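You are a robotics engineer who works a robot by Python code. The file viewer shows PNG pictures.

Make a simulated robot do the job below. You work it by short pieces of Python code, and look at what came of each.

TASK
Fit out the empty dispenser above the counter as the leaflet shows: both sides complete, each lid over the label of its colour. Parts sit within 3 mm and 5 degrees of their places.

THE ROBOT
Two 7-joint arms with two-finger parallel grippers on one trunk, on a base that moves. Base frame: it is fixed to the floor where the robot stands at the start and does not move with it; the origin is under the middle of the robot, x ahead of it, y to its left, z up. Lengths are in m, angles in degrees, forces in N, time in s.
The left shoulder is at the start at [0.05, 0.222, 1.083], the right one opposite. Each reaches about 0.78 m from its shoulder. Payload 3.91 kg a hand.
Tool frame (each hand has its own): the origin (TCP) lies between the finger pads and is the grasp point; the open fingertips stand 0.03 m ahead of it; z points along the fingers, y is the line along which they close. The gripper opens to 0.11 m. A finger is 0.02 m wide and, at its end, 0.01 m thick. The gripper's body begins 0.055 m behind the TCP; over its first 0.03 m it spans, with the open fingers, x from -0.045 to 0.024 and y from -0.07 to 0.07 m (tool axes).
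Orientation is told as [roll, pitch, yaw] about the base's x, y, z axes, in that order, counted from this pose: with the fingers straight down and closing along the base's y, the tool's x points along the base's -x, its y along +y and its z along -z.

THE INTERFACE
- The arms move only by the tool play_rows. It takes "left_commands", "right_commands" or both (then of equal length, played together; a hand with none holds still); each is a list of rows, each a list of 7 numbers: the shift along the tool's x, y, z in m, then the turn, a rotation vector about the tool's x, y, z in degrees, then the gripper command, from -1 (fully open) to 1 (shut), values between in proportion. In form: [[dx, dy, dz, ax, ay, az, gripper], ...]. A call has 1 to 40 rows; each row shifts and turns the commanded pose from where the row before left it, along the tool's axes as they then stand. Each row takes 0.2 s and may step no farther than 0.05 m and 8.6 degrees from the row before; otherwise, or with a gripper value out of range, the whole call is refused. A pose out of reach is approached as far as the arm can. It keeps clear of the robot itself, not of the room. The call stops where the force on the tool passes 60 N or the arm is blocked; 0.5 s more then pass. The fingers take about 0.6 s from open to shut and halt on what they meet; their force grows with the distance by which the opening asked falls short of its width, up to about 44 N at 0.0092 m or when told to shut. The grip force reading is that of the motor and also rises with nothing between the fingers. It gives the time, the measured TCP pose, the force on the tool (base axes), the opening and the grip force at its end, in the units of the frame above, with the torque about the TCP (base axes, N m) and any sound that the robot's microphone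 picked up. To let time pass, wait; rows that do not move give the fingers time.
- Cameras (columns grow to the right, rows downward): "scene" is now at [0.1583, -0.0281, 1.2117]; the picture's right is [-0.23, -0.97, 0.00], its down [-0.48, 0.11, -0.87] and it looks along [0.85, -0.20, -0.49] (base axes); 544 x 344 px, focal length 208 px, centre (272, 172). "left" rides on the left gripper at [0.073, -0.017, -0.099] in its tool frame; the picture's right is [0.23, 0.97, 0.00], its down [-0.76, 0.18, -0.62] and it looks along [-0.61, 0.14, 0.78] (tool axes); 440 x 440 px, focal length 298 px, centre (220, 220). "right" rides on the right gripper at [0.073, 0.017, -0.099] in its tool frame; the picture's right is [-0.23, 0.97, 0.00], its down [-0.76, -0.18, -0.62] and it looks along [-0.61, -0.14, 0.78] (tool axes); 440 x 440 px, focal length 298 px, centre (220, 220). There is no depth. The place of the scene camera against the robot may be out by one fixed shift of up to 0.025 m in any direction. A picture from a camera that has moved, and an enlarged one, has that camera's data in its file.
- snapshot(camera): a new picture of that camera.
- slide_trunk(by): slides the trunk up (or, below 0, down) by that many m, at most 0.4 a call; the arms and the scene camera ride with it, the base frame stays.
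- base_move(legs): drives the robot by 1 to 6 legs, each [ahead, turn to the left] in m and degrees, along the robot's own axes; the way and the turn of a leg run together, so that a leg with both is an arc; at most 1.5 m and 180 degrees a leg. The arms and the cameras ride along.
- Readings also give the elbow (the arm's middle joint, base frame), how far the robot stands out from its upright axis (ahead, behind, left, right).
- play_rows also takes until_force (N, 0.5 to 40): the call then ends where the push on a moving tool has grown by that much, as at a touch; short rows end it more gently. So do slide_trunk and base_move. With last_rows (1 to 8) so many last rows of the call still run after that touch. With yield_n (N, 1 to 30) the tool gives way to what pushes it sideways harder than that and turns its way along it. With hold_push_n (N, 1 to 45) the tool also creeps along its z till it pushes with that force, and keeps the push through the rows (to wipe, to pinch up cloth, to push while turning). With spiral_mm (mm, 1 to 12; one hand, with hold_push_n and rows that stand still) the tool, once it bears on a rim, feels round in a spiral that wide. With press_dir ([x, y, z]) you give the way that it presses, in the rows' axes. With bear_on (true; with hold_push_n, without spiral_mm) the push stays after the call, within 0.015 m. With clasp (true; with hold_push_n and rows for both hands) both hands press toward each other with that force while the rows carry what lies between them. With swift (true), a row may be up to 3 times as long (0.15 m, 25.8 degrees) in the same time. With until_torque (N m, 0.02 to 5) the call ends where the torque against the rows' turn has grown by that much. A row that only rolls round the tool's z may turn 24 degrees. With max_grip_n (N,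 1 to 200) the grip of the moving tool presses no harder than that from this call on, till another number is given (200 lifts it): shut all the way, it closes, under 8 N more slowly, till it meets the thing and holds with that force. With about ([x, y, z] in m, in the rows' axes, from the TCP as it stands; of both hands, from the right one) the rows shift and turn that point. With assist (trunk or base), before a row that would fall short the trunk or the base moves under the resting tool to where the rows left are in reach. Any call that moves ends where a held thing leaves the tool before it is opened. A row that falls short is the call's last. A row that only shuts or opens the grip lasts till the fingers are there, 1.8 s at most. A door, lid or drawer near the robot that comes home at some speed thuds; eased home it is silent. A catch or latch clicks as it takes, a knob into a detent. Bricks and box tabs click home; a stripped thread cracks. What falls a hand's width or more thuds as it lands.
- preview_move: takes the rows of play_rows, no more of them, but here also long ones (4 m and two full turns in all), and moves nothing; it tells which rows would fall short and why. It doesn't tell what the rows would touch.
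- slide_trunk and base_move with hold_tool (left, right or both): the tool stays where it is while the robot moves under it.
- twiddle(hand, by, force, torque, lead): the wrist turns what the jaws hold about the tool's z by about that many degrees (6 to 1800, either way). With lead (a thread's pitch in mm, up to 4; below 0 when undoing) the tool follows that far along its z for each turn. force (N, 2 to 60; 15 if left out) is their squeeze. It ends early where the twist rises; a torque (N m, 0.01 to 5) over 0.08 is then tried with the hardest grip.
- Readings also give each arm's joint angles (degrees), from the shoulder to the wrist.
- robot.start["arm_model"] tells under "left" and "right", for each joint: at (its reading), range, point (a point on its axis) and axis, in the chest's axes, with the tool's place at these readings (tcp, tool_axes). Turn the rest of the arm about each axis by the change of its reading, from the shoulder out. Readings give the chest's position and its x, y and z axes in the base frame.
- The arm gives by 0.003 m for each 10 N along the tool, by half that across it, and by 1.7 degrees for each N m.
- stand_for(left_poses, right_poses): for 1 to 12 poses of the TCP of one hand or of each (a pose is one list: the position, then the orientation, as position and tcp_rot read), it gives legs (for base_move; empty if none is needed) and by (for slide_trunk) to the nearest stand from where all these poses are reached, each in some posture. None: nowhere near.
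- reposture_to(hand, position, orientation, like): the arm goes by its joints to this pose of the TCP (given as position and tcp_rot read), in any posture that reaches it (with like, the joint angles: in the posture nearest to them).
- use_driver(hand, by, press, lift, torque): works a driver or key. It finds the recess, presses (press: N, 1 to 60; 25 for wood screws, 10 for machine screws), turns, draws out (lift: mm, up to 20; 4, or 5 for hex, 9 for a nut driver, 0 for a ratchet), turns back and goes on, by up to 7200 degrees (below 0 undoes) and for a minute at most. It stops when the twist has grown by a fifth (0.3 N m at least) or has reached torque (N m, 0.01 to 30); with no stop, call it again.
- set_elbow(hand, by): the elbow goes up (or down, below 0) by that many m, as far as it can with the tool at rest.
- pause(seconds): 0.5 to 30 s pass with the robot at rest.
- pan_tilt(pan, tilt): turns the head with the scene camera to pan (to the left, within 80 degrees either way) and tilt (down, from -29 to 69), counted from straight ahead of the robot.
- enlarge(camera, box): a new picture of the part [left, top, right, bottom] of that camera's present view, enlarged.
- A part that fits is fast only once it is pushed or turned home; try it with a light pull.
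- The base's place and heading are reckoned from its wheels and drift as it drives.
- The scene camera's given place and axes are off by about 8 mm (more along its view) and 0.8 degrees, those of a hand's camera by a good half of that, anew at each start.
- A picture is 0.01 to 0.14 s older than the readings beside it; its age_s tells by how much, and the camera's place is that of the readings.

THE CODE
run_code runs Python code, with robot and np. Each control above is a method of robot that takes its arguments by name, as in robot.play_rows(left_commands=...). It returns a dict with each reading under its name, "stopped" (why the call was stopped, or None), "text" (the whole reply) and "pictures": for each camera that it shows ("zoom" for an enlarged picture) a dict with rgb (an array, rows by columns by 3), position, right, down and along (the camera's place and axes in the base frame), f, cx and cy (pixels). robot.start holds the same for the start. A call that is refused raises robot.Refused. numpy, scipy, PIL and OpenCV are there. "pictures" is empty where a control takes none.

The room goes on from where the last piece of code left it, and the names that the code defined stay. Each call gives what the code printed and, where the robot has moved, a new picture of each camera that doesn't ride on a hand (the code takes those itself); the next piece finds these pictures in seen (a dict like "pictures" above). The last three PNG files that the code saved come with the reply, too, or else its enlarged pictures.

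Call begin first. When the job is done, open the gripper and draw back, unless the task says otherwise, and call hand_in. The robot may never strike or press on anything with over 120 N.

Request:
begin()

```text
The code runs in /workdir/runs/start0.
t: 0.0
left_position: [0.3907, 0.0998, 1.1607]
left_tcp_rot: [0.1, 0.1, 0.1]
left_wrist_force: [0.3, 0.5, 0.2]
left_torque: [-0.03, -0.01, -0.01]
left_grip_width: 0.1101
left_finger_force: 0.1
left_joint angles: [118.9, 26.3, -76.8, 87.5, -62.7, 115.2, -109.3]
left_elbow: [0.2879, 0.3361, 1.2165]
right_position: [0.2387, -0.1431, 1.1985]
right_tcp_rot: [0.0, -0.1, -0.1]
right_wrist_force: [-1.1, 0.4, 1.2]
right_torque: [0.02, 0.02, -0.01]
right_grip_width: 0.1099
right_finger_force: 0.1
right_joint angles: [132.8, 39.6, -71.3, 110.2, -37.9, 115.2, -91.0]
right_elbow: [0.2255, -0.3974, 1.2518]
trunk travel left (down, up): [-0.325, 0.157]
robot x, y, heading: [0.0017, 0.0012, -0.0]
stands out: [0.436, 0.293, 0.404, 0.464]
chest position: [0.0008, 0.0006, 1.083]
chest axes: [[1.0, 0.0, 0.0], [0.0, 1.0, 0.0], [0.0, 0.0, 1.0]]
head pan, tilt: [-13.3, 29.4]
at 0 s; pictures: scene
```

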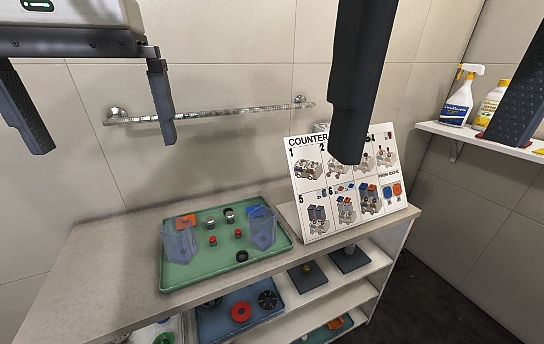

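```python
print(robot.start.keys())
import json
print(robot.start["arm_model"])
from PIL import Image
def save(p,name):
    Image.fromarray(p['rgb']).save(name)
r=robot.enlarge(camera="scene", box=[280,115,415,250])
print(r['text'])
print({k:v for k,v in r['pictures']['zoom'].items() if k!='rgb'}, r['pictures']['zoom']['rgb'].shape)
save(r['pictures']['zoom'],'a.png')
r=robot.snapshot(camera="left");save(r['pictures']['left'],'b.png')
r=robot.snapshot(camera="right");save(r['pictures']['right'],'c.png')
print(r)
```

```text
dict_keys(['stopped', 'text', 't', 'left_position', 'left_tcp_rot', 'left_wrist_force', 'left_torque', 'left_grip_width', 'left_finger_force', 'left_joint angles', 'left_elbow', 'right_position', 'right_tcp_rot', 'right_wrist_force', 'right_torque', 'right_grip_width', 'right_finger_force', 'right_joint angles', 'right_elbow', 'trunk travel left (down, up)', 'robot x, y, heading', 'stands out', 'chest position', 'chest axes', 'head pan, tilt', 'pictures', 'arm_model'])
{'left': {'at': [118.9, 26.28, -76.84, 87.54, -62.68, 115.16, -109.33], 'range': [[-66.0, 170.0], [-23.0, 147.0], [-147.0, 147.0], [2.0, 144.0], [-164.0, 164.0], [-115.0, 115.0], [-172.0, 172.0]], 'point': [[0.05, 0.1578, 0.0], [0.05, 0.2222, 0.0], [0.1201, 0.2618, 0.0387], [0.289, 0.3365, 0.1371], [0.3321, 0.2675, 0.1847], [0.3911, 0.1004, 0.2681], [0.3911, 0.1003, 0.2131]], 'axis': [[0.0, -1.0, 0.0], [-0.4833, 0.0, 0.8755], [-0.785, -0.4427, -0.4333], [0.5588, -0.2042, -0.8038], [-0.3008, 0.8533, -0.4259], [0.9431, 0.3326, 0.0002], [-0.0005, 0.0006, 1.0]], 'slides': [False, False, False, False, False, False, False], 'tcp': [0.3911, 0.1002, 0.0781], 'tool_axes': [[-1.0, -0.0017, -0.0005], [-0.0017, 1.0, -0.0006], [0.0005, -0.0006, -1.0]]}, 'right': {'at': [132.81, 39.59, -71.27, 110.22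, -37.88, 115.16, -90.95], 'range': [[-66.0, 170.0], [-23.0, 147.0], [-147.0, 147.0], [2.0, 144.0], [-164.0, 164.0], [-115.0, 115.0], [-172.0, 172.0]], 'point': [[0.05, -0.1578, 0.0], [0.05, -0.2222, 0.0], [0.1005, -0.2791, 0.0468], [0.2227, -0.3973, 0.1688], [0.2363, -0.3208, 0.2222], [0.2393, -0.1436, 0.3055], [0.2393, -0.1436, 0.2505]], 'axis': [[0.0, -1.0, 0.0], [0.6796, 0.0, -0.7336], [0.5653, -0.6373, 0.5237], [-0.7938, -0.2475, 0.5556], [0.0153, 0.9051, 0.425], [-0.9999, 0.017, -0.0002], [0.0002, -0.0002, -1.0]], 'slides': [False, False, False, False, False, False, False], 'tcp': [0.2393, -0.1436, 0.1155], 'tool_axes': [[-1.0, 0.0004, -0.0002], [0.0004, 1.0, -0.0002], [0.0002, -0.0002, -1.0]]}}
2.55 times; it has an f, cx and cy of its own
{'position': array([ 0.1583, -0.0281,  1.2117]), 'right': array([-0.2303, -0.9731,  0.    ]), 'down': array([-0.4774,  0.113 , -0.8714]), 'along': array([ 0.8479, -0.2007, -0.4906]), 'f': 531.2, 'cx': 79.6, 'cy': 145.2, 'age_s': 0.028} (344, 544, 3)
{'stopped': None, 'text': 'taken', 'taken': '', 'pictures': {'right': {'position': array([ 0.1663, -0.1258,  1.2967]), 'right': array([2.279e-01, 9.737e-01, 5.000e-04]), 'down': array([ 0.7608, -0.1784,  0.6239]), 'along': array([ 0.6076, -0.1418, -0.7815]), 'f': 297.6, 'cx': 220.0, 'cy': 220.0, 'age_s': 0.053, 'rgb': array([[[ 50,  45,  44],
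        [ 49,  45,  43],
        [ 49,  46,  43],
        ...,
        [ 46,  43,  42],
        [ 44,  41,  40],
        [ 44,  42,  41]],

       [[ 51,  48,  46],
        [ 50,  47,  44],
        [ 51,  47,  44],
        ...,
        [ 46,  43,  42],
        [ 44,  42,  41],
        [ 43,  42,  40]],

       [[ 51,  48,  45],
        [ 50,  47,  44],
        [ 51,  48,  44],
        ...,
        [ 45,  42,  41],
        [ 44,  42,  41],
        [ 43,  42,  41]],

       ...,

       [[186, 182, 174],
        [186, 183, 174],
        [186, 183, 175],
        ...,
        [133, 129, 118],
        [133, 129, 117],
        [133, 128, 117]],

       [[186, 183, 175],
        [187, 184, 175],
        [187, 184, 175],
        ...,
        [133, 129, 118],
        [133, 129, 118],
        [133, 127, 117]],

       [[186, 182, 176],
        [187, 183, 175],
        [187, 184, 175],
        ...,
        [131, 127, 116],
        [134, 129, 119],
        [134, 128, 118]]], shape=(440, 440, 3), dtype=uint8)}}}
at 0 s; pictures: a.png, b.png, c.png
```

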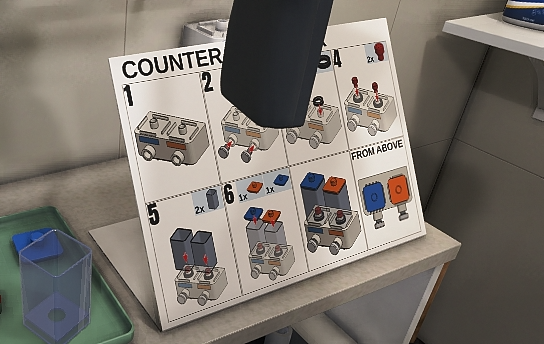

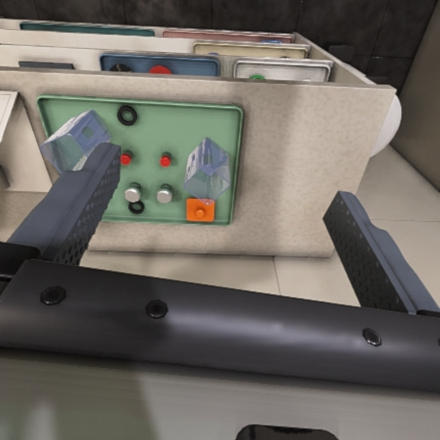

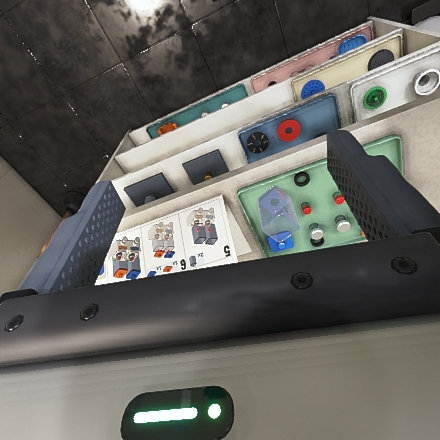

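```python
from scipy.spatial.transform import Rotation as Rot
import cv2
np.set_printoptions(precision=4, suppress=True, linewidth=150)
R0=np.diag([-1.,1,-1])
def rpy2R(rpy): return Rot.from_euler('xyz',rpy,degrees=True).as_matrix()@R0
def R2rpy(R): return Rot.from_matrix(R@R0).as_euler('xyz',degrees=True)
S={'last':robot.start}
def upd(r):
    if 'left_position' in r: S['last']=r
    return r
def pose(h):
    r=S['last']; return np.array(r[h+'_position']), rpy2R(r[h+'_tcp_rot'])
def ray(p,u,v):
    d=np.array(p['along'])+np.array(p['right'])*(u-p['cx'])/p['f']+np.array(p['down'])*(v-p['cy'])/p['f']
    return np.array(p['position']), d/np.linalg.norm(d)
def onz(p,u,v,z):
    o,d=ray(p,u,v); return o+d*(z-o[2])/d[2]
def proj(p,X):
    X=np.atleast_2d(X)-p['position']
    z=X@p['along']
    return np.squeeze(np.stack([p['cx']+p['f']*(X@p['right'])/z,p['cy']+p['f']*(X@p['down'])/z],-1))
def tri(obs):
    A=np.zeros((3,3));b=np.zeros(3)
    for p,u,v in obs:
        o,d=ray(p,u,v);M=np.eye(3)-np.outer(d,d);A+=M;b+=M@o
    X=np.linalg.solve(A,b)
    res=[np.linalg.norm(np.cross(X-ray(p,u,v)[0],ray(p,u,v)[1])) for p,u,v in obs]
    return X,np.array(res)
def snap(c): return robot.snapshot(camera=c)['pictures'][c]
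def zoom(c,box): return robot.enlarge(camera=c,box=[int(b) for b in box])['pictures']['zoom']
def save(p,name,s=1):
    im=p['rgb'] if isinstance(p,dict) else p
    if s!=1: im=cv2.resize(im,None,fx=s,fy=s,interpolation=cv2.INTER_CUBIC)
    Image.fromarray(im).save(name)
sc0=robot.start['pictures']['scene']
L0=snap('left');R0p=snap('right')
ims=[]
for pan,tilt in [(-55,25),(45,25),(-13,5)]:
    r=upd(robot.pan_tilt(pan=pan,tilt=tilt)); p=snap('scene'); ims.append(p['rgb'])
print(r['text'])
save(ims[0],'a.png');save(ims[1],'b.png')
```

```text
t: 5.3
left_position: [0.3907, 0.0998, 1.1607]
left_tcp_rot: [0.1, 0.1, 0.1]
left_wrist_force: [0.2, 0.7, -0.2]
left_torque: [0.0, 0.0, -0.05]
left_grip_width: 0.1101
left_finger_force: 0.1
left_joint angles: [118.9, 26.3, -76.8, 87.5, -62.7, 115.2, -109.3]
left_elbow: [0.2879, 0.3361, 1.2165]
right_position: [0.2387, -0.1431, 1.1985]
right_tcp_rot: [0.0, -0.1, -0.1]
right_wrist_force: [0.0, 0.0, 0.6]
right_torque: [0.02, 0.0, 0.02]
right_grip_width: 0.1099
right_finger_force: 0.0
right_joint angles: [132.8, 39.6, -71.3, 110.2, -37.9, 115.2, -91.0]
right_elbow: [0.2255, -0.3974, 1.2518]
trunk travel left (down, up): [-0.325, 0.157]
robot x, y, heading: [0.0017, 0.0012, -0.0]
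stands out: [0.436, 0.293, 0.404, 0.464]
chest position: [0.0008, 0.0006, 1.083]
chest axes: [[1.0, 0.0, 0.0], [0.0, 1.0, 0.0], [0.0, 0.0, 1.0]]
head pan, tilt: [-12.9, 4.9]
at 5 s; pictures: scene, a.png, b.png
```

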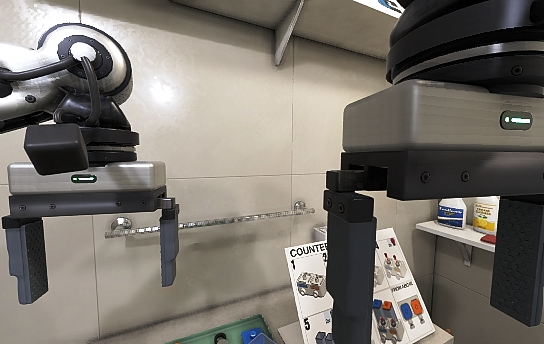

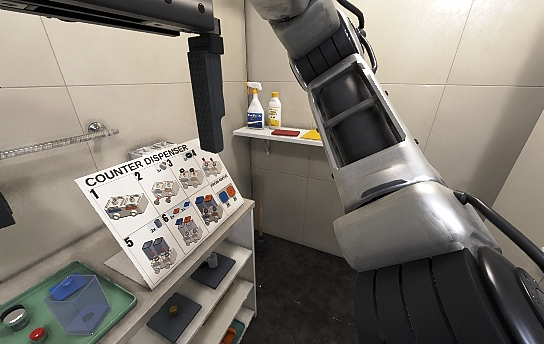

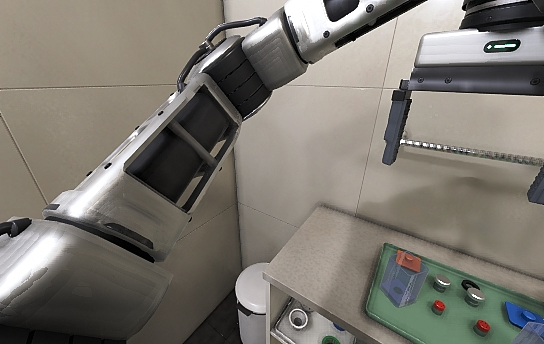

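```python
r=upd(robot.pan_tilt(pan=-50,tilt=25)); p=snap('scene'); sc1=p
print({k:v for k,v in p.items() if k!='rgb'})
z=zoom('scene',[90,130,290,290]);save(z,'a.png',2)
save(p,'b.png',2)
```

```text
{'position': array([ 0.12  , -0.0951,  1.2212]), 'right': array([-0.7649, -0.6442,  0.    ]), 'down': array([-0.2719,  0.3229, -0.9065]), 'along': array([ 0.584 , -0.6934, -0.4221]), 'f': 208.5, 'cx': 272.0, 'cy': 172.0, 'age_s': 0.041}
at 7 s; pictures: scene, a.png, b.png
```

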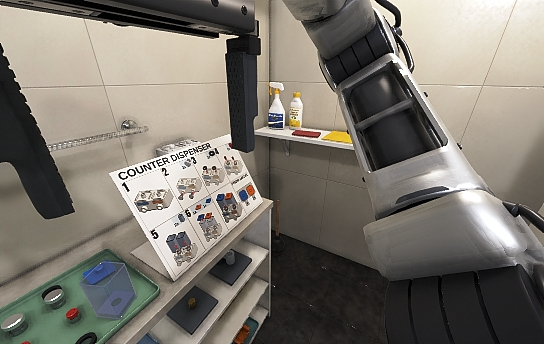

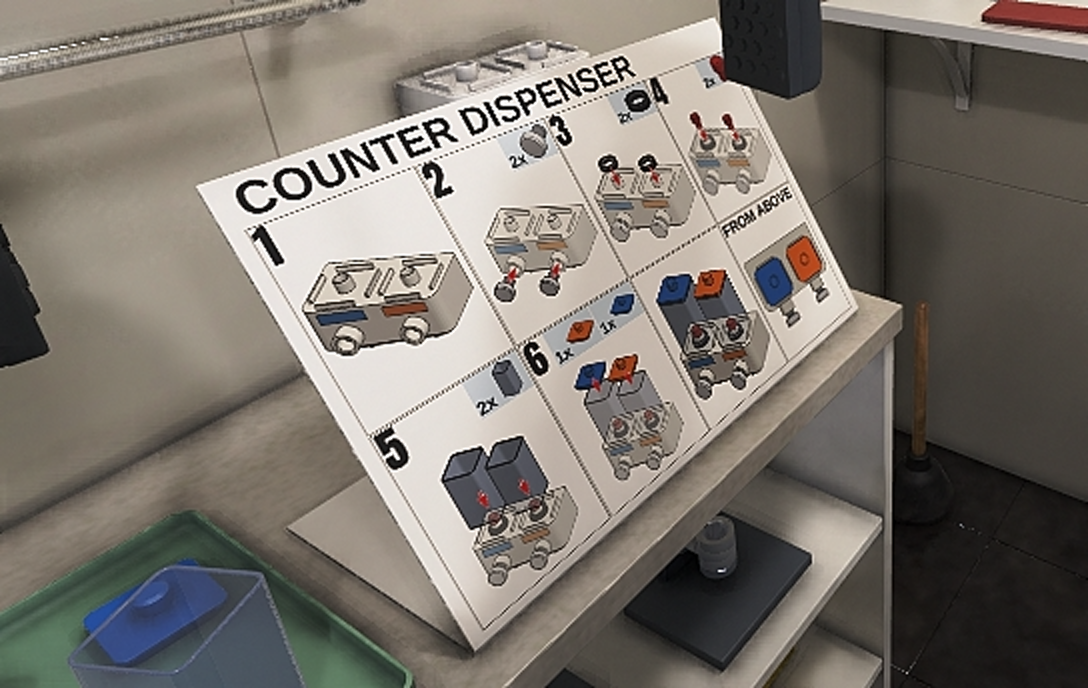

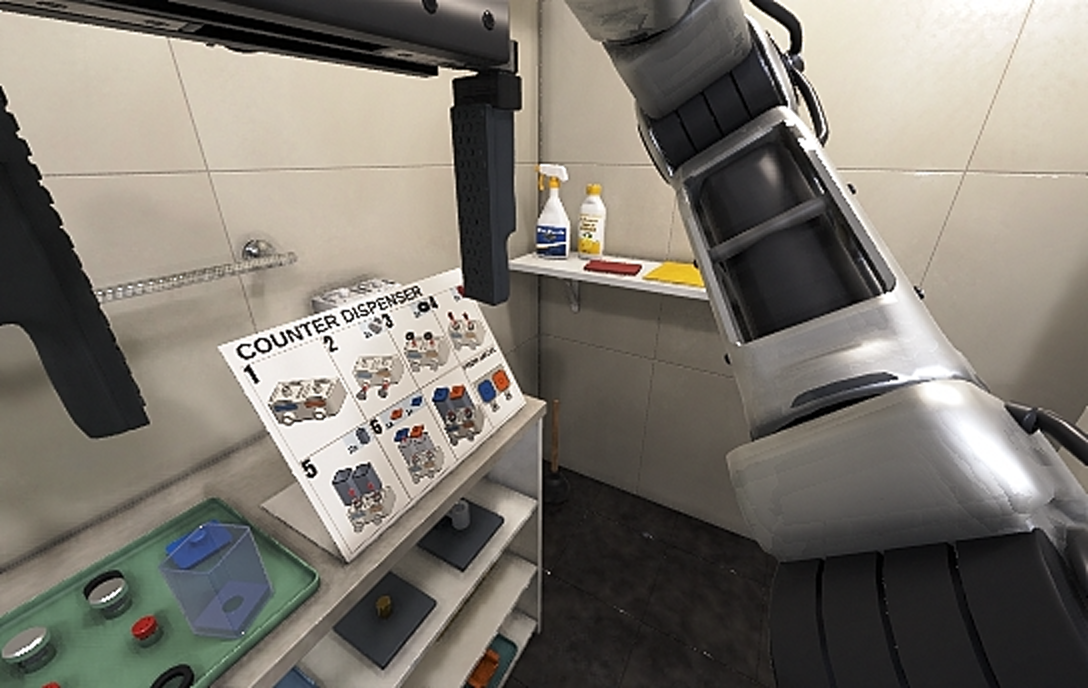

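```python
print('ring',tri([(sc0,242,256),(L0,127,115),(R0p,301,180)]))
print('red1',tri([(sc0,213,239),(L0,167,159),(R0p,339,198)]))
print('orange',tri([(sc0,185.5,220),(L0,201,212)]))
print('leaf TL',tri([(sc0,283,138),(sc1,109,173)]))
print('leaf BL',tri([(sc0,304,245),(sc1,174,281),(R0p,238,257)]))
print('rail R',tri([(sc0,315,104),(sc1,148,129)]))
for nm,uv in dict(cFL=(20,344),cBL=(72,224),cFR=(421,211),cBack=(290,176),leafBR=(408,207),leafBL=(304,245)).items():
    print(nm,onz(sc0,*uv,0.80),onz(sc0,*uv,0.75))
```

```text
ring (array([ 0.5254, -0.0334,  0.7561]), array([0.0052, 0.003 , 0.0038]))
red1 (array([0.5835, 0.0409, 0.7704]), array([0.0093, 0.0056, 0.0067]))
orange (array([0.6978, 0.1256, 0.7608]), array([0.0056, 0.0056]))
leaf TL (array([ 0.6904, -0.1858,  1.012 ]), array([0.0031, 0.0031]))
leaf BL (array([ 0.3273, -0.1342,  1.0463]), array([0.043 , 0.0393, 0.0692]))
rail R (array([ 0.8618, -0.3505,  1.0609]), array([0.001, 0.001]))
cFL [0.4076 0.3357 0.8   ] [0.4379 0.3798 0.75  ]
cBL [0.7106 0.4144 0.8   ] [0.7777 0.4682 0.75  ]
cFR [ 0.5325 -0.5792  0.8   ] [ 0.5779 -0.6462  0.75  ]
cBack [ 0.8228 -0.2574  0.8   ] [ 0.9035 -0.2852  0.75  ]
leafBR [ 0.5575 -0.5559  0.8   ] [ 0.606 -0.62   0.75 ]
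leafBL [ 0.4922 -0.1887  0.8   ] [ 0.5328 -0.2083  0.75  ]
at 7 s; pictures: none, as the robot has not moved
```

```python
G={'left':-1.,'right':-1.}
def mkrows(p0,Ra,p1,Rb,g,step=0.04,astep=7.,nmin=1):
    rv=Rot.from_matrix(Ra.T@Rb).as_rotvec(degrees=True)
    n=int(max(nmin,np.ceil(np.linalg.norm(p1-p0)/step),np.ceil(np.linalg.norm(rv)/astep)))
    rows=[];R=Ra.copy();dR=Rot.from_rotvec(rv/n,degrees=True).as_matrix()
    for i in range(n):
        rows.append([float(x) for x in list(R.T@(p1-p0)/n)+list(rv/n)]+[float(g)]);R=R@dR
    return rows
def brief(r,h):
    print(h,'pos',np.array(r[h+'_position']),'rpy',r[h+'_tcp_rot'],'F',r[h+'_wrist_force'],'w',r[h+'_grip_width'],'gf',r[h+'_finger_force'],'stop',r['stopped'],'t',r['t'])
    std=('t:','left_','right_','trunk travel','robot x','stands out','chest','head pan')
    for l in r['text'].split('\n'):
        if not l.startswith(std): print('   >>',l)
def asR(o,Rc):
    if o is None: return Rc
    o=np.array(o,float)
    return o if o.shape==(3,3) else rpy2R(o)
def move(h,p=None,o=None,g=None,step=0.04,astep=7.,still=0,quiet=False,**kw):
    p0,Ra=pose(h)
    p1=p0 if p is None else np.array(p,float)
    Rb=asR(o,Ra)
    if g is not None: G[h]=g
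    rows=mkrows(p0,Ra,p1,Rb,G[h],step,astep)+[[0,0,0,0,0,0,G[h]]]*still
    while rows:
        r=upd(robot.play_rows(**{h+'_commands':rows[:40]},**kw)); rows=rows[40:]
        if r['stopped']: break
    if not quiet: brief(r,h)
    return r
def prev(h,p,o=None):
    p0,Ra=pose(h)
    rows=mkrows(p0,Ra,np.array(p,float),asR(o,Ra),G[h],0.05,8.5)
    r=robot.preview_move(**{h+'_commands':rows}); print(r['text']); return r
prev('right',[0.58,-0.38,1.22],[0,-15,0])
```

```text
right hand would fall short: row 8, 9 (row 8: joint 7 at its end (1 is at the shoulder); short by 0.004 m and 0.0 degrees; the last pose is in reach with the trunk moved by 0.15 m; with assist the robot looks for a place from which the rows are in reach)
at 7 s; pictures: scene
```

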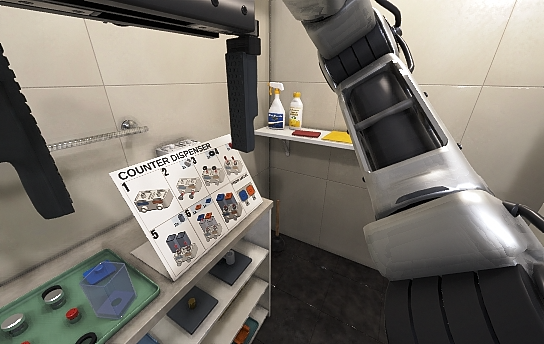

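```python
r=upd(robot.slide_trunk(by=0.14)); brief(r,'right')
prev('right',[0.58,-0.38,1.22],[0,-15,0])
r=move('right',[0.58,-0.38,1.25],[0,-15,0]); print(r['right_joint angles'], r['pictures'].keys())
p=snap('right');Ra1=p;save(p,'a.png',2)
r=upd(robot.pan_tilt(pan=-25,tilt=35))
```

```text
right pos [ 0.2397 -0.1441  1.338 ] rpy [0.0, -0.1, -0.2] F [0.0, 0.2, 0.3] w 0.1099 gf 0.0 stop None t 9.0
every row is in reach
right pos [ 0.5797 -0.3788  1.2492] rpy [-0.1, -15.0, 0.5] F [0.2, 0.2, 0.2] w 0.1099 gf 0.2 stop None t 11.9
   >> right joints allow a turn about the tool's z of: [350.0, 0.0]
[119.2, 40.8, -103.0, 50.2, -79.4, 94.1, -171.9] dict_keys([])
at 13 s; pictures: scene, a.png
```

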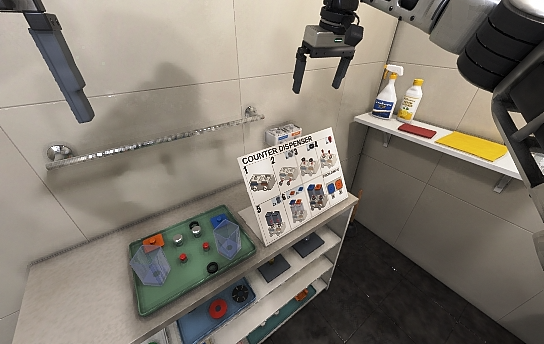

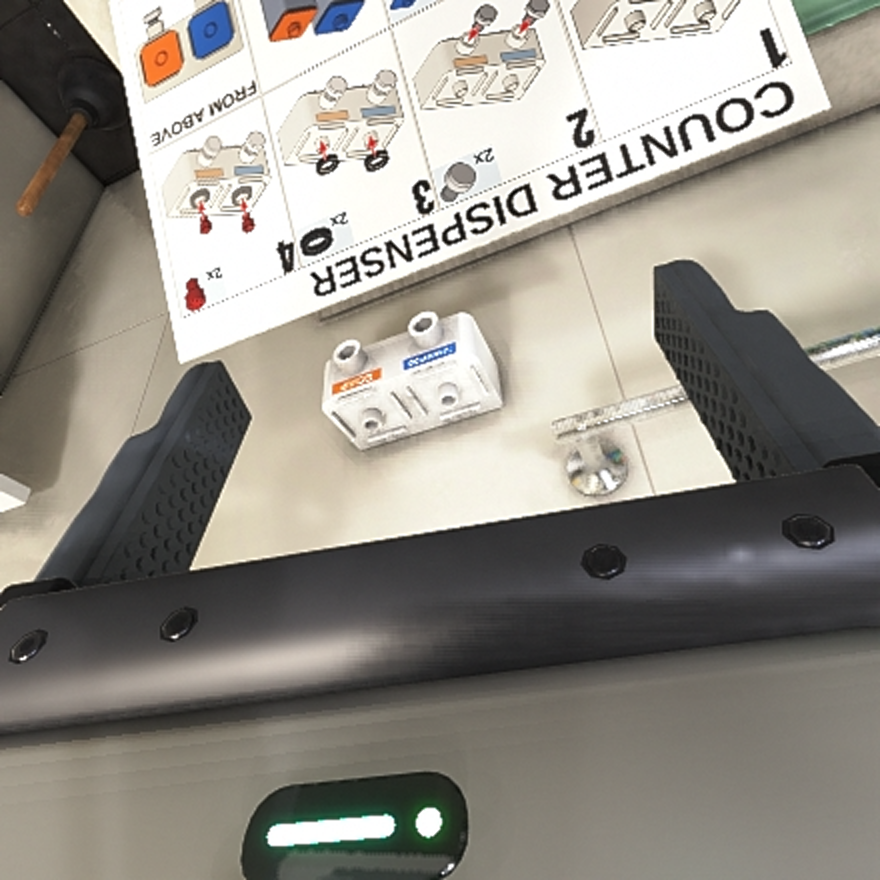

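```python
def view(p,s=1,flip=False):
    q=dict(p); im=p['rgb']; H,W=im.shape[:2]
    if flip:
        im=im[::-1,::-1]; q['right']=-np.array(p['right']); q['down']=-np.array(p['down']); q['cx']=W-p['cx']; q['cy']=H-p['cy']
    if s!=1:
        im=cv2.resize(np.ascontiguousarray(im),None,fx=s,fy=s,interpolation=cv2.INTER_CUBIC)
        q['f']=q['f']*s;q['cx']*=s;q['cy']*=s
    q['rgb']=np.ascontiguousarray(im); return q
D1=view(zoom('right',[150,135,270,255]),2,True);save(D1,'a.png')
z=view(zoom('right',[60,0,260,200]),2,True);save(z,'b.png')
Sc2=view(zoom('scene',[230,115,360,245]),2);save(Sc2,'c.png')
```

```text
at 13 s; pictures: a.png, b.png, c.png
```

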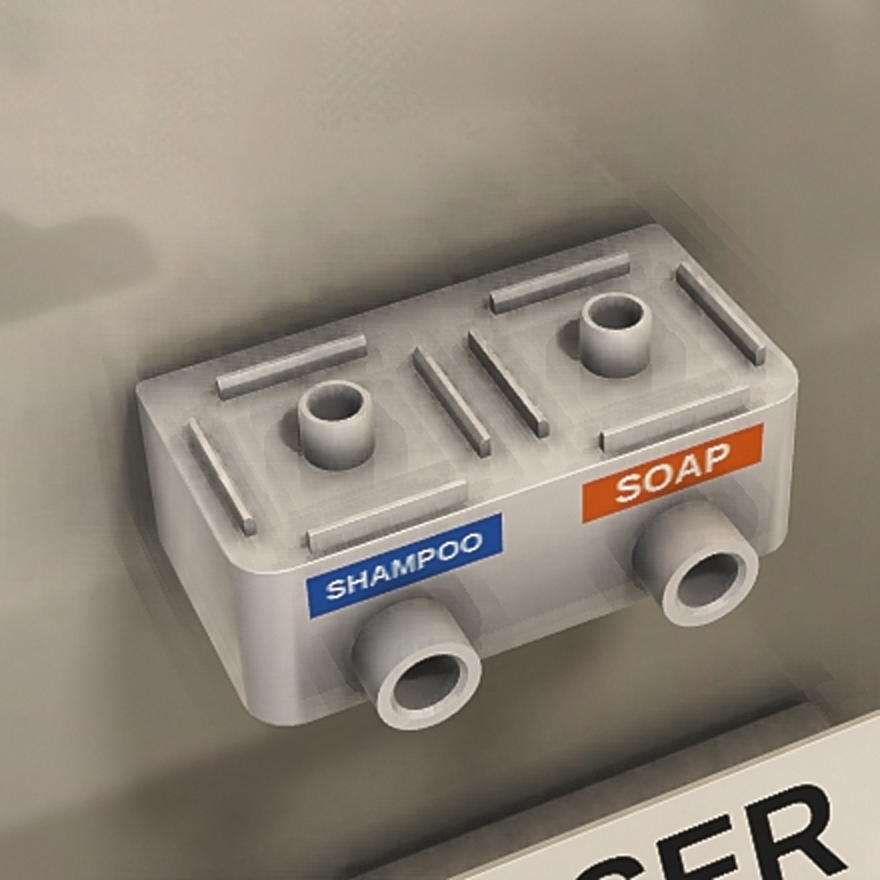

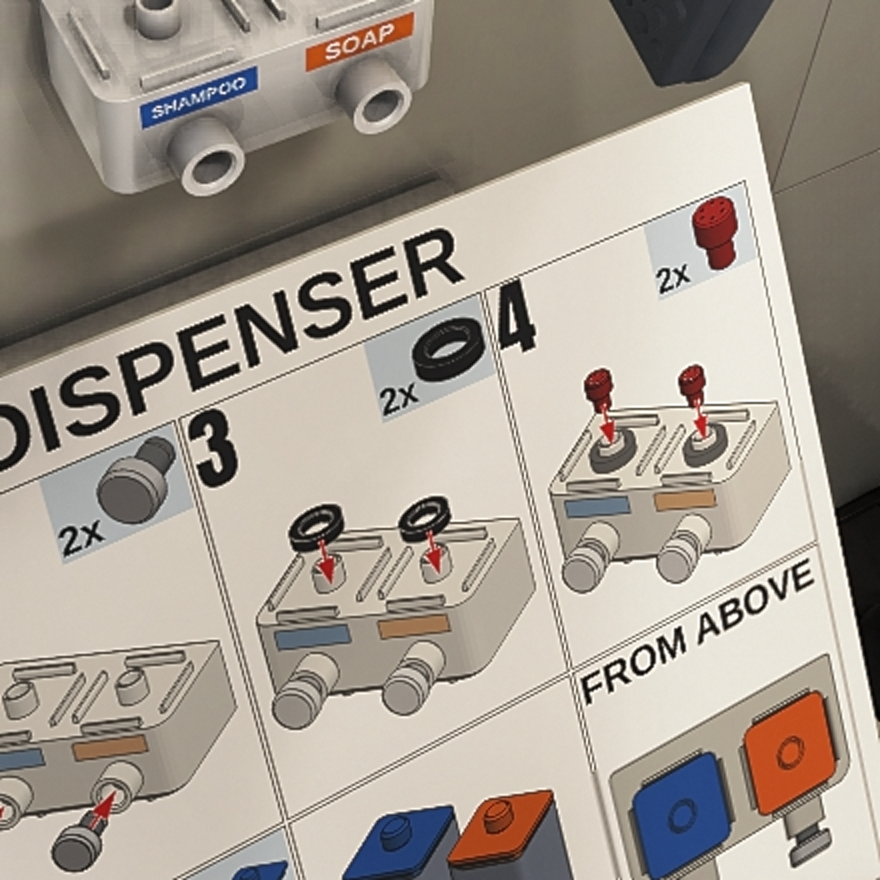

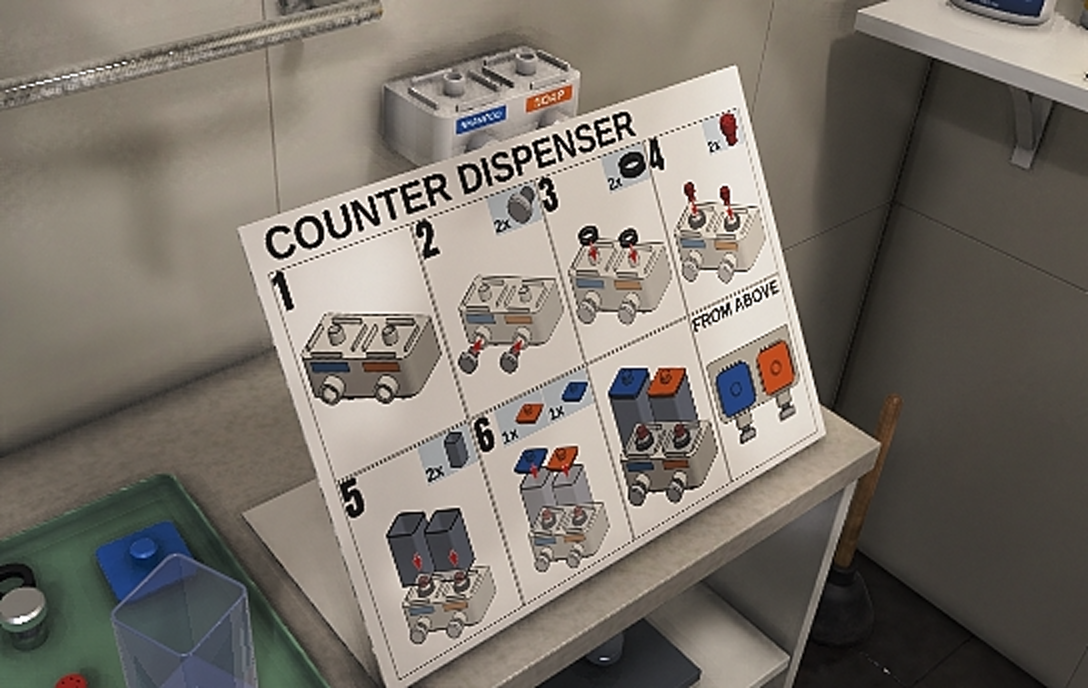

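```python
print('nipL',tri([(D1,335,401),(Sc2,454,77)]))
print('nipR',tri([(D1,616,311),(Sc2,526,57)]))
print('labL tl',tri([(D1,307,580),(Sc2,456,121)]))
print('labR tr',tri([(D1,763,424),(Sc2,571,84)]))
Rv=view(Ra1,2)
print('leafTL',tri([(Rv,831,107),(Sc2,238,228)]))
print('leafTR',tri([(Rv,179,364),(Sc2,737,66)]))
z=view(zoom('scene',[255,195,300,245]),2);save(z,'a.png')
z=view(zoom('scene',[280,180,325,225]),2);save(z,'b.png')
z=view(zoom('scene',[305,170,350,215]),2);save(z,'c.png')
```

```text
nipL (array([ 0.8815, -0.4205,  0.9834]), array([0.0011, 0.0011]))
nipR (array([ 0.9007, -0.4973,  0.9794]), array([0.001, 0.001]))
labL tl (array([ 0.8437, -0.4043,  0.9643]), array([0.0005, 0.0005]))
labR tr (array([ 0.8696, -0.5249,  0.9617]), array([0.0002, 0.0002]))
leafTL (array([ 0.667 , -0.1798,  1.0215]), array([0.0001, 0.0001]))
leafTR (array([ 0.7583, -0.5997,  1.0069]), array([0.0003, 0.0003]))
at 13 s; pictures: a.png, b.png, c.png
```

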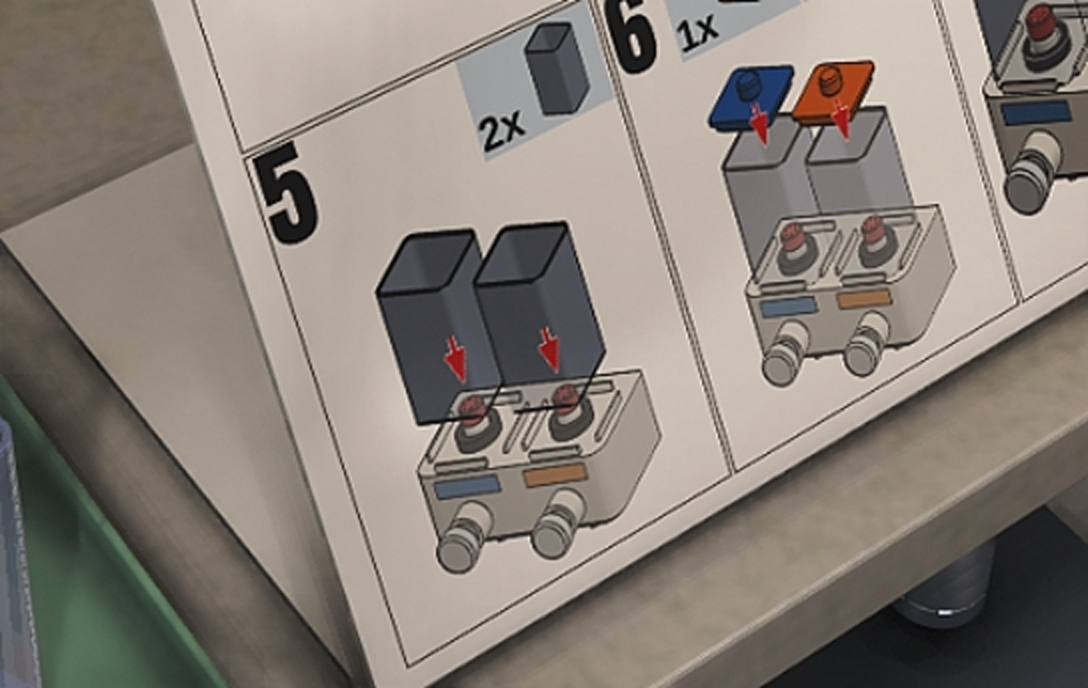

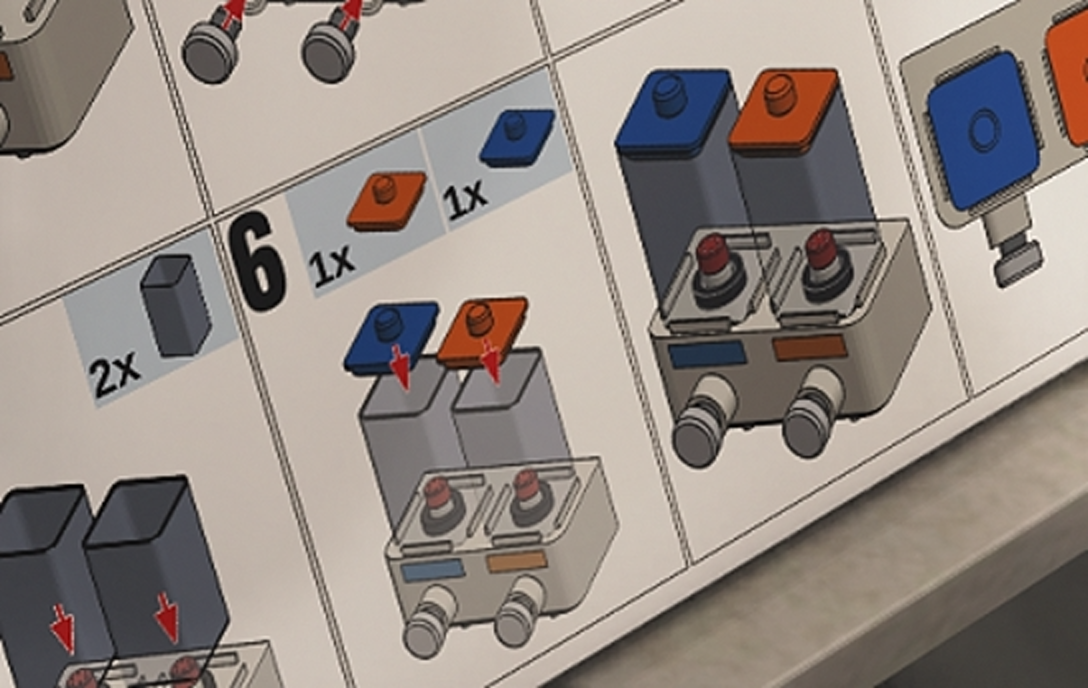

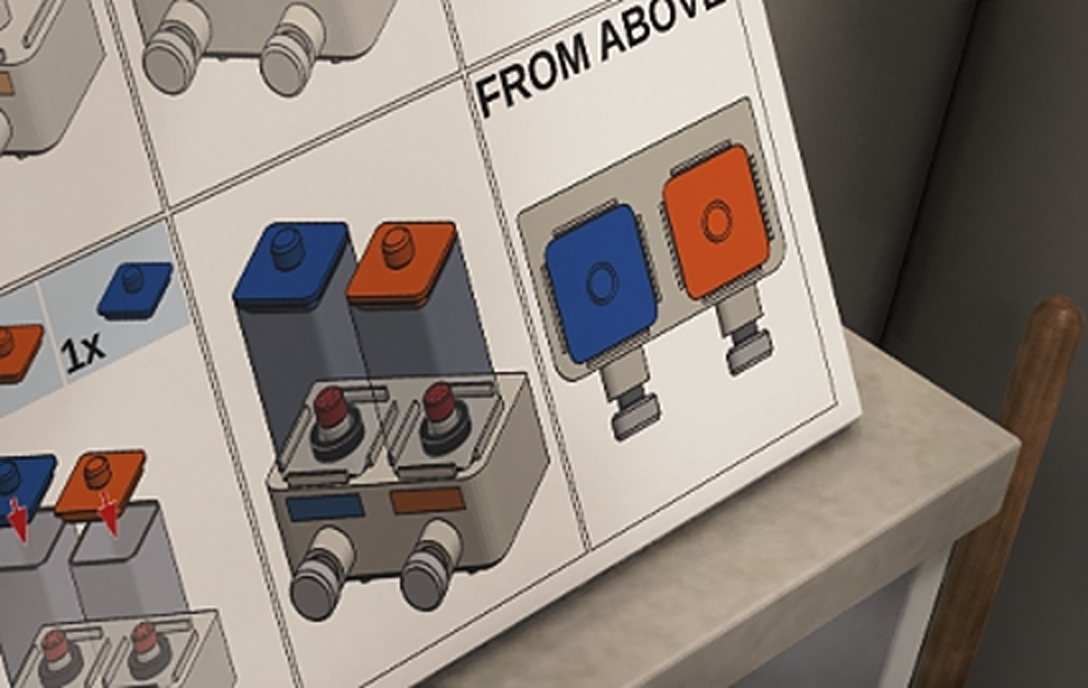

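```python
prev('left',[0.55,0.03,0.98],[0,0,0])
r=move('left',[0.55,0.03,1.02],[0,0,0]); print(r['left_joint angles'],r['stands out'])
La=snap('left'); T1=view(La,2,True); save(T1,'a.png')
```

```text
every row is in reach
left pos [0.5505 0.0298 1.0204] rpy [0.1, 0.2, 0.1] F [0.1, 0.0, -0.6] w 0.1101 gf 0.1 stop None t 15.4
   >> left joints allow a turn about the tool's z of: [40.0, -310.0]
[94.4, 5.5, -102.2, 55.3, -79.6, 82.9, -131.2] [0.608, 0.293, 0.301, 0.467]
at 15 s; pictures: scene, a.png
```

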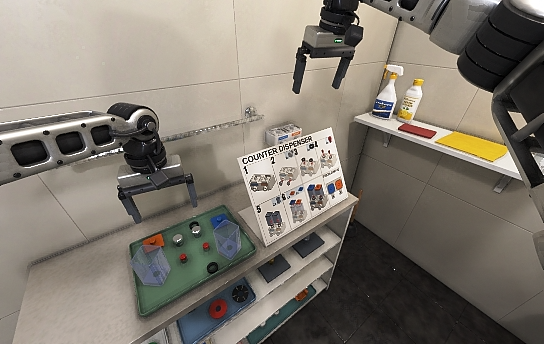

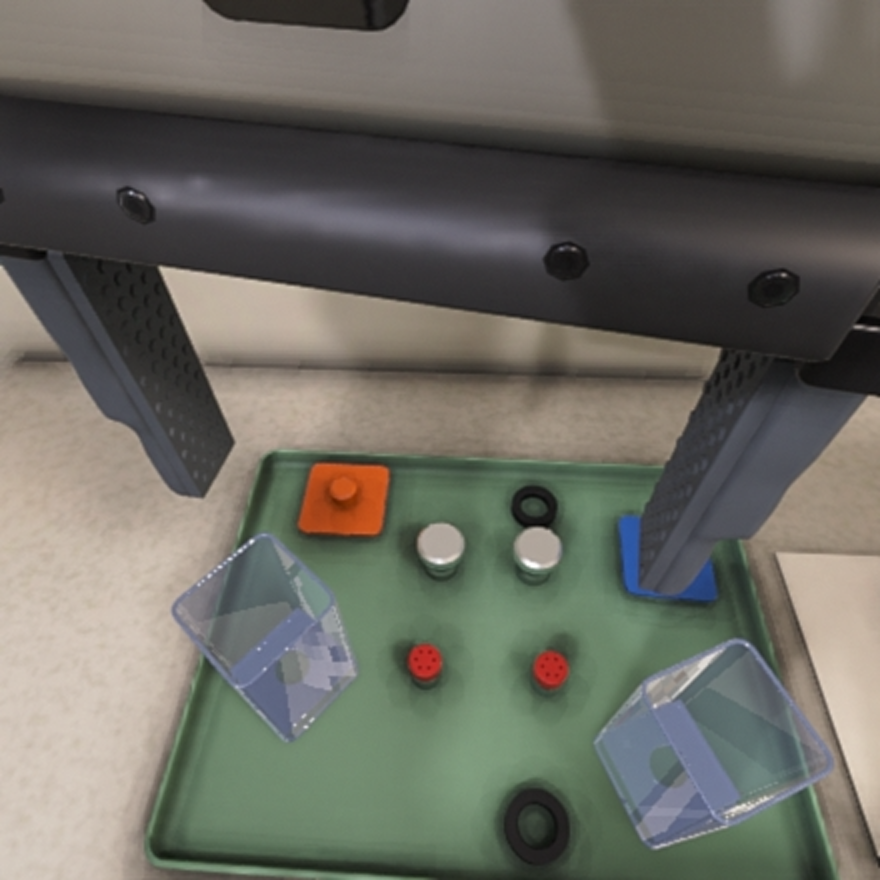

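```python
T1z=view(zoom('left',[140,80,260,200]),2,True); save(T1z,'a.png')
T1s=view(zoom('scene',[120,195,260,295]),2); save(T1s,'b.png')
prev('left',[0.42,0.05,1.0],[0,45,0])
r=move('left',[0.42,0.05,1.0],[0,45,0]); print(r['left_joint angles'],r['stands out'])
B1=view(snap('left'),2,True); save(B1,'c.png')
```

```text
every row is in reach
left pos [0.4201 0.0494 1.0003] rpy [-0.8, 44.6, -0.6] F [0.2, 0.2, 0.8] w 0.1101 gf 0.0 stop None t 17.2
   >> left joints allow a turn about the tool's z of: [40.0, -320.0]
[83.4, 7.9, -97.2, 54.2, -57.3, 109.9, -130.5] [0.612, 0.293, 0.31, 0.467]
at 17 s; pictures: scene, a.png, b.png, c.png
```

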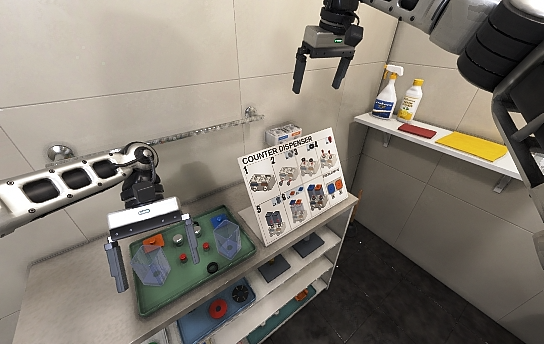

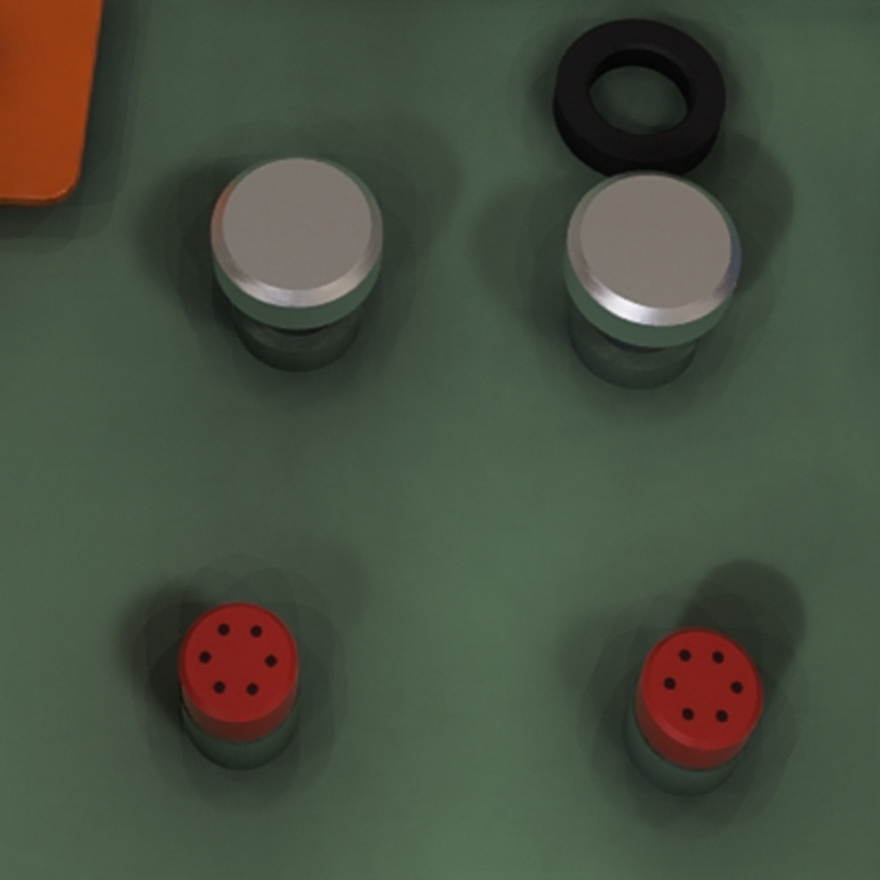

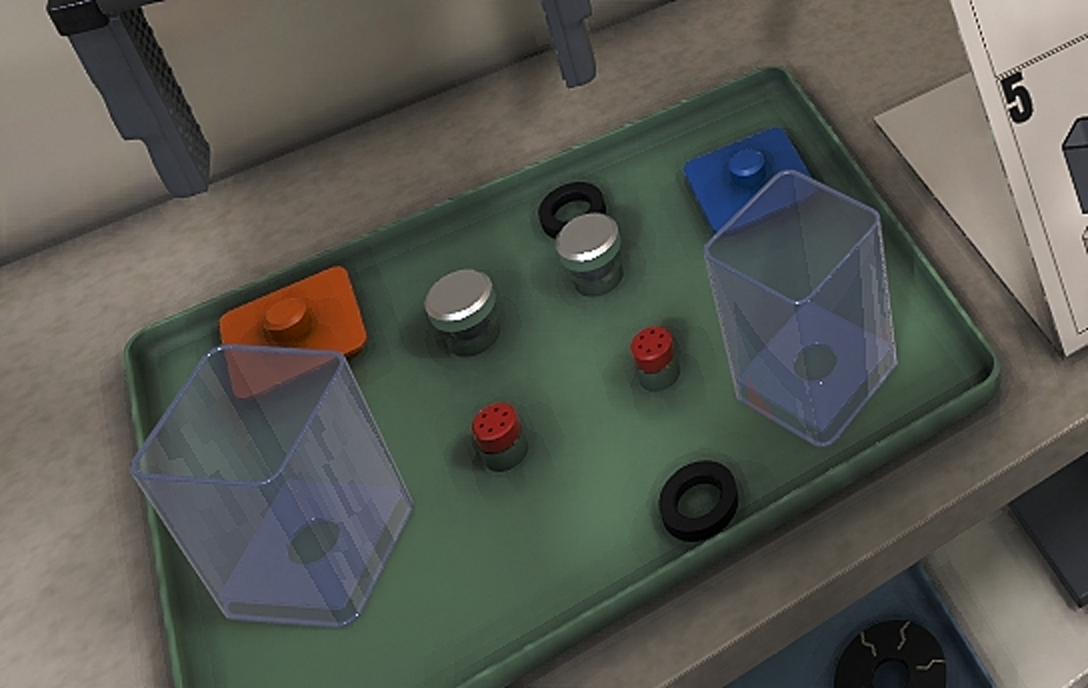

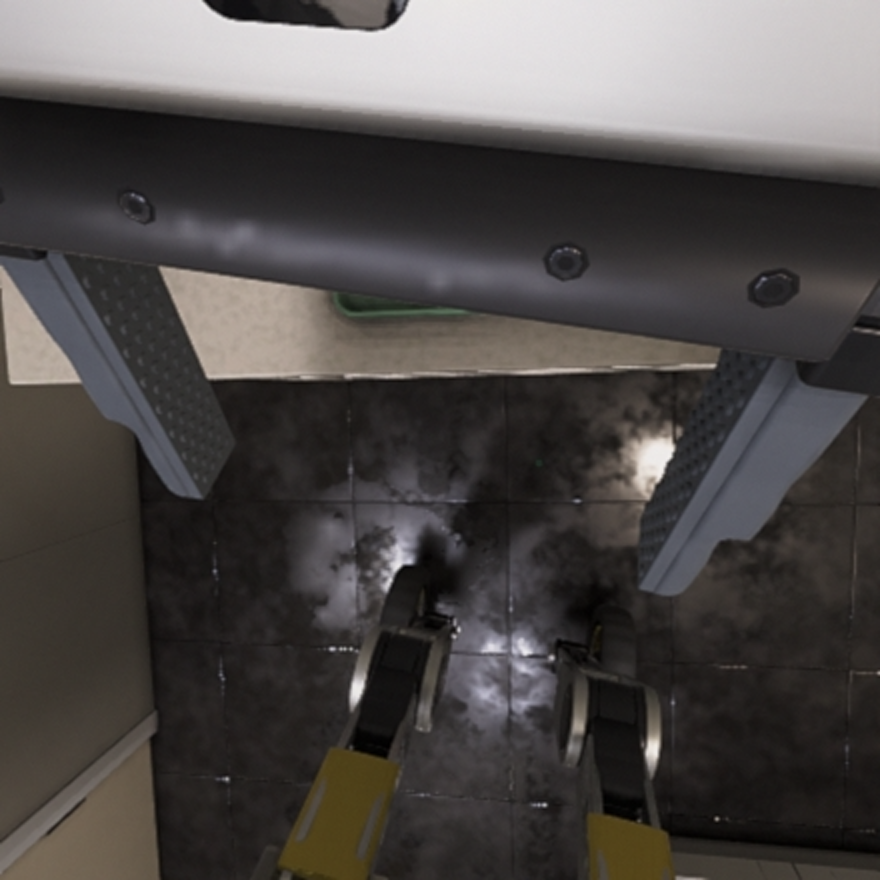

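```python
print(B1['position'])
for uv in [(410,567),(612,605)]: print(onz(B1,*uv,0.08))
for uv in [(400,630),(610,680)]: print([onz(B1,*uv,z) for z in (0.2,0.3,0.4)])
for uv in [(10,383),(400,377),(715,366)]: print('edge',onz(B1,*uv,0.745))
for uv in [(140,480),(157,720)]: print('wallL',onz(B1,*uv,0.0))
print('ring far',tri([(T1z,640,88),(T1s,572,205)]))
print('butL',tri([(T1z,296,222),(T1s,461,293)]))
print('butR',tri([(T1z,654,240),(T1s,588,236)]))
print('valL',tri([(T1z,238,658),(T1s,495,420)]))
print('valR',tri([(T1z,703,685),(T1s,652,342)]))
sc=seen['scene']
for uv in [(30,262),(100,237),(230,193)]: print('back',onz(sc,*uv,0.745))
for uv in [(359,198),(112,344)]: print('front',onz(sc,*uv,0.745))
for uv in [(343,237),(380,256),(500,343)]: print('wallR',onz(sc,*uv,0.))
```

```text
[0.4375 0.0325 1.1213]
[0.0748 0.1908 0.08  ]
[ 0.0825 -0.1719  0.08  ]
[array([0.0086, 0.1723, 0.2   ]), array([0.0552, 0.1571, 0.3   ]), array([0.1017, 0.142 , 0.4   ])]
[array([ 0.0041, -0.168 ,  0.2   ]), array([ 0.0511, -0.1462,  0.3   ]), array([ 0.0982, -0.1244,  0.4   ])]
edge [0.379  0.3965 0.745 ]
edge [0.4287 0.1157 0.745 ]
edge [ 0.4656 -0.0719  0.745 ]
wallL [0.1113 0.7953 0.    ]
wallL [-0.4052  0.6973  0.    ]
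ring far (array([ 0.7241, -0.0054,  0.7514]), array([0.0043, 0.0043]))
butL (array([0.6588, 0.0481, 0.7869]), array([0.0056, 0.0056]))
butR (array([ 0.6778, -0.0113,  0.7745]), array([0.0044, 0.0044]))
valL (array([0.5862, 0.0408, 0.7831]), array([0.005, 0.005]))
valR (array([ 0.6021, -0.0285,  0.7752]), array([0.0043, 0.0043]))
back [0.7947 0.4706 0.745 ]
back [0.8142 0.2927 0.745 ]
back [ 0.85   -0.1767  0.745 ]
front [ 0.5876 -0.6621  0.745 ]
front [0.4506 0.2121 0.745 ]
wallR [ 0.8512 -0.9872  0.    ]
wallR [ 0.6112 -1.1155  0.    ]
wallR [-0.0123 -1.2752  0.    ]
at 17 s; pictures: none, as the robot has not moved
```

```python
th=np.radians(11.5); nW=np.array([np.cos(th),np.sin(th),0]); lW=np.array([-np.sin(th),np.cos(th),0])
def toW(X): X=np.array(X); return np.array([X@nW,X@lW,X[2]])
for uv in [(700,865),(870,878)]: print('back',toW(onz(B1,*uv,0.0)))
r=move('left',[0.30,0.24,1.12],[0,0,0]); 
r=move('right',[0.30,-0.24,1.15],[0,0,-10]); print(r['stands out'],r['left_elbow'],r['right_elbow'])
r=upd(robot.pan_tilt(pan=-80,tilt=50)); p=snap('scene'); save(p,'a.png',2)
r=upd(robot.pan_tilt(pan=-20,tilt=69)); 
```

```text
back [-0.4926 -0.3515  0.    ]
back [-0.491  -0.6474  0.    ]
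left pos [0.3004 0.239  1.1207] rpy [0.4, -0.1, 0.1] F [-0.8, -0.6, 0.0] w 0.1101 gf 0.1 stop None t 19.1
   >> left joints allow a turn about the tool's z of: [60.0, -290.0]
right pos [ 0.3002 -0.2389  1.152 ] rpy [-0.1, 0.1, -10.6] F [0.4, -0.3, 0.2] w 0.1099 gf 0.1 stop None t 21.3
   >> right joints allow a turn about the tool's z of: [290.0, -70.0]
[0.347, 0.293, 0.55, 0.551] [0.1697, 0.4897, 1.2626] [0.1588, -0.4848, 1.3036]
at 25 s; pictures: scene, a.png
```

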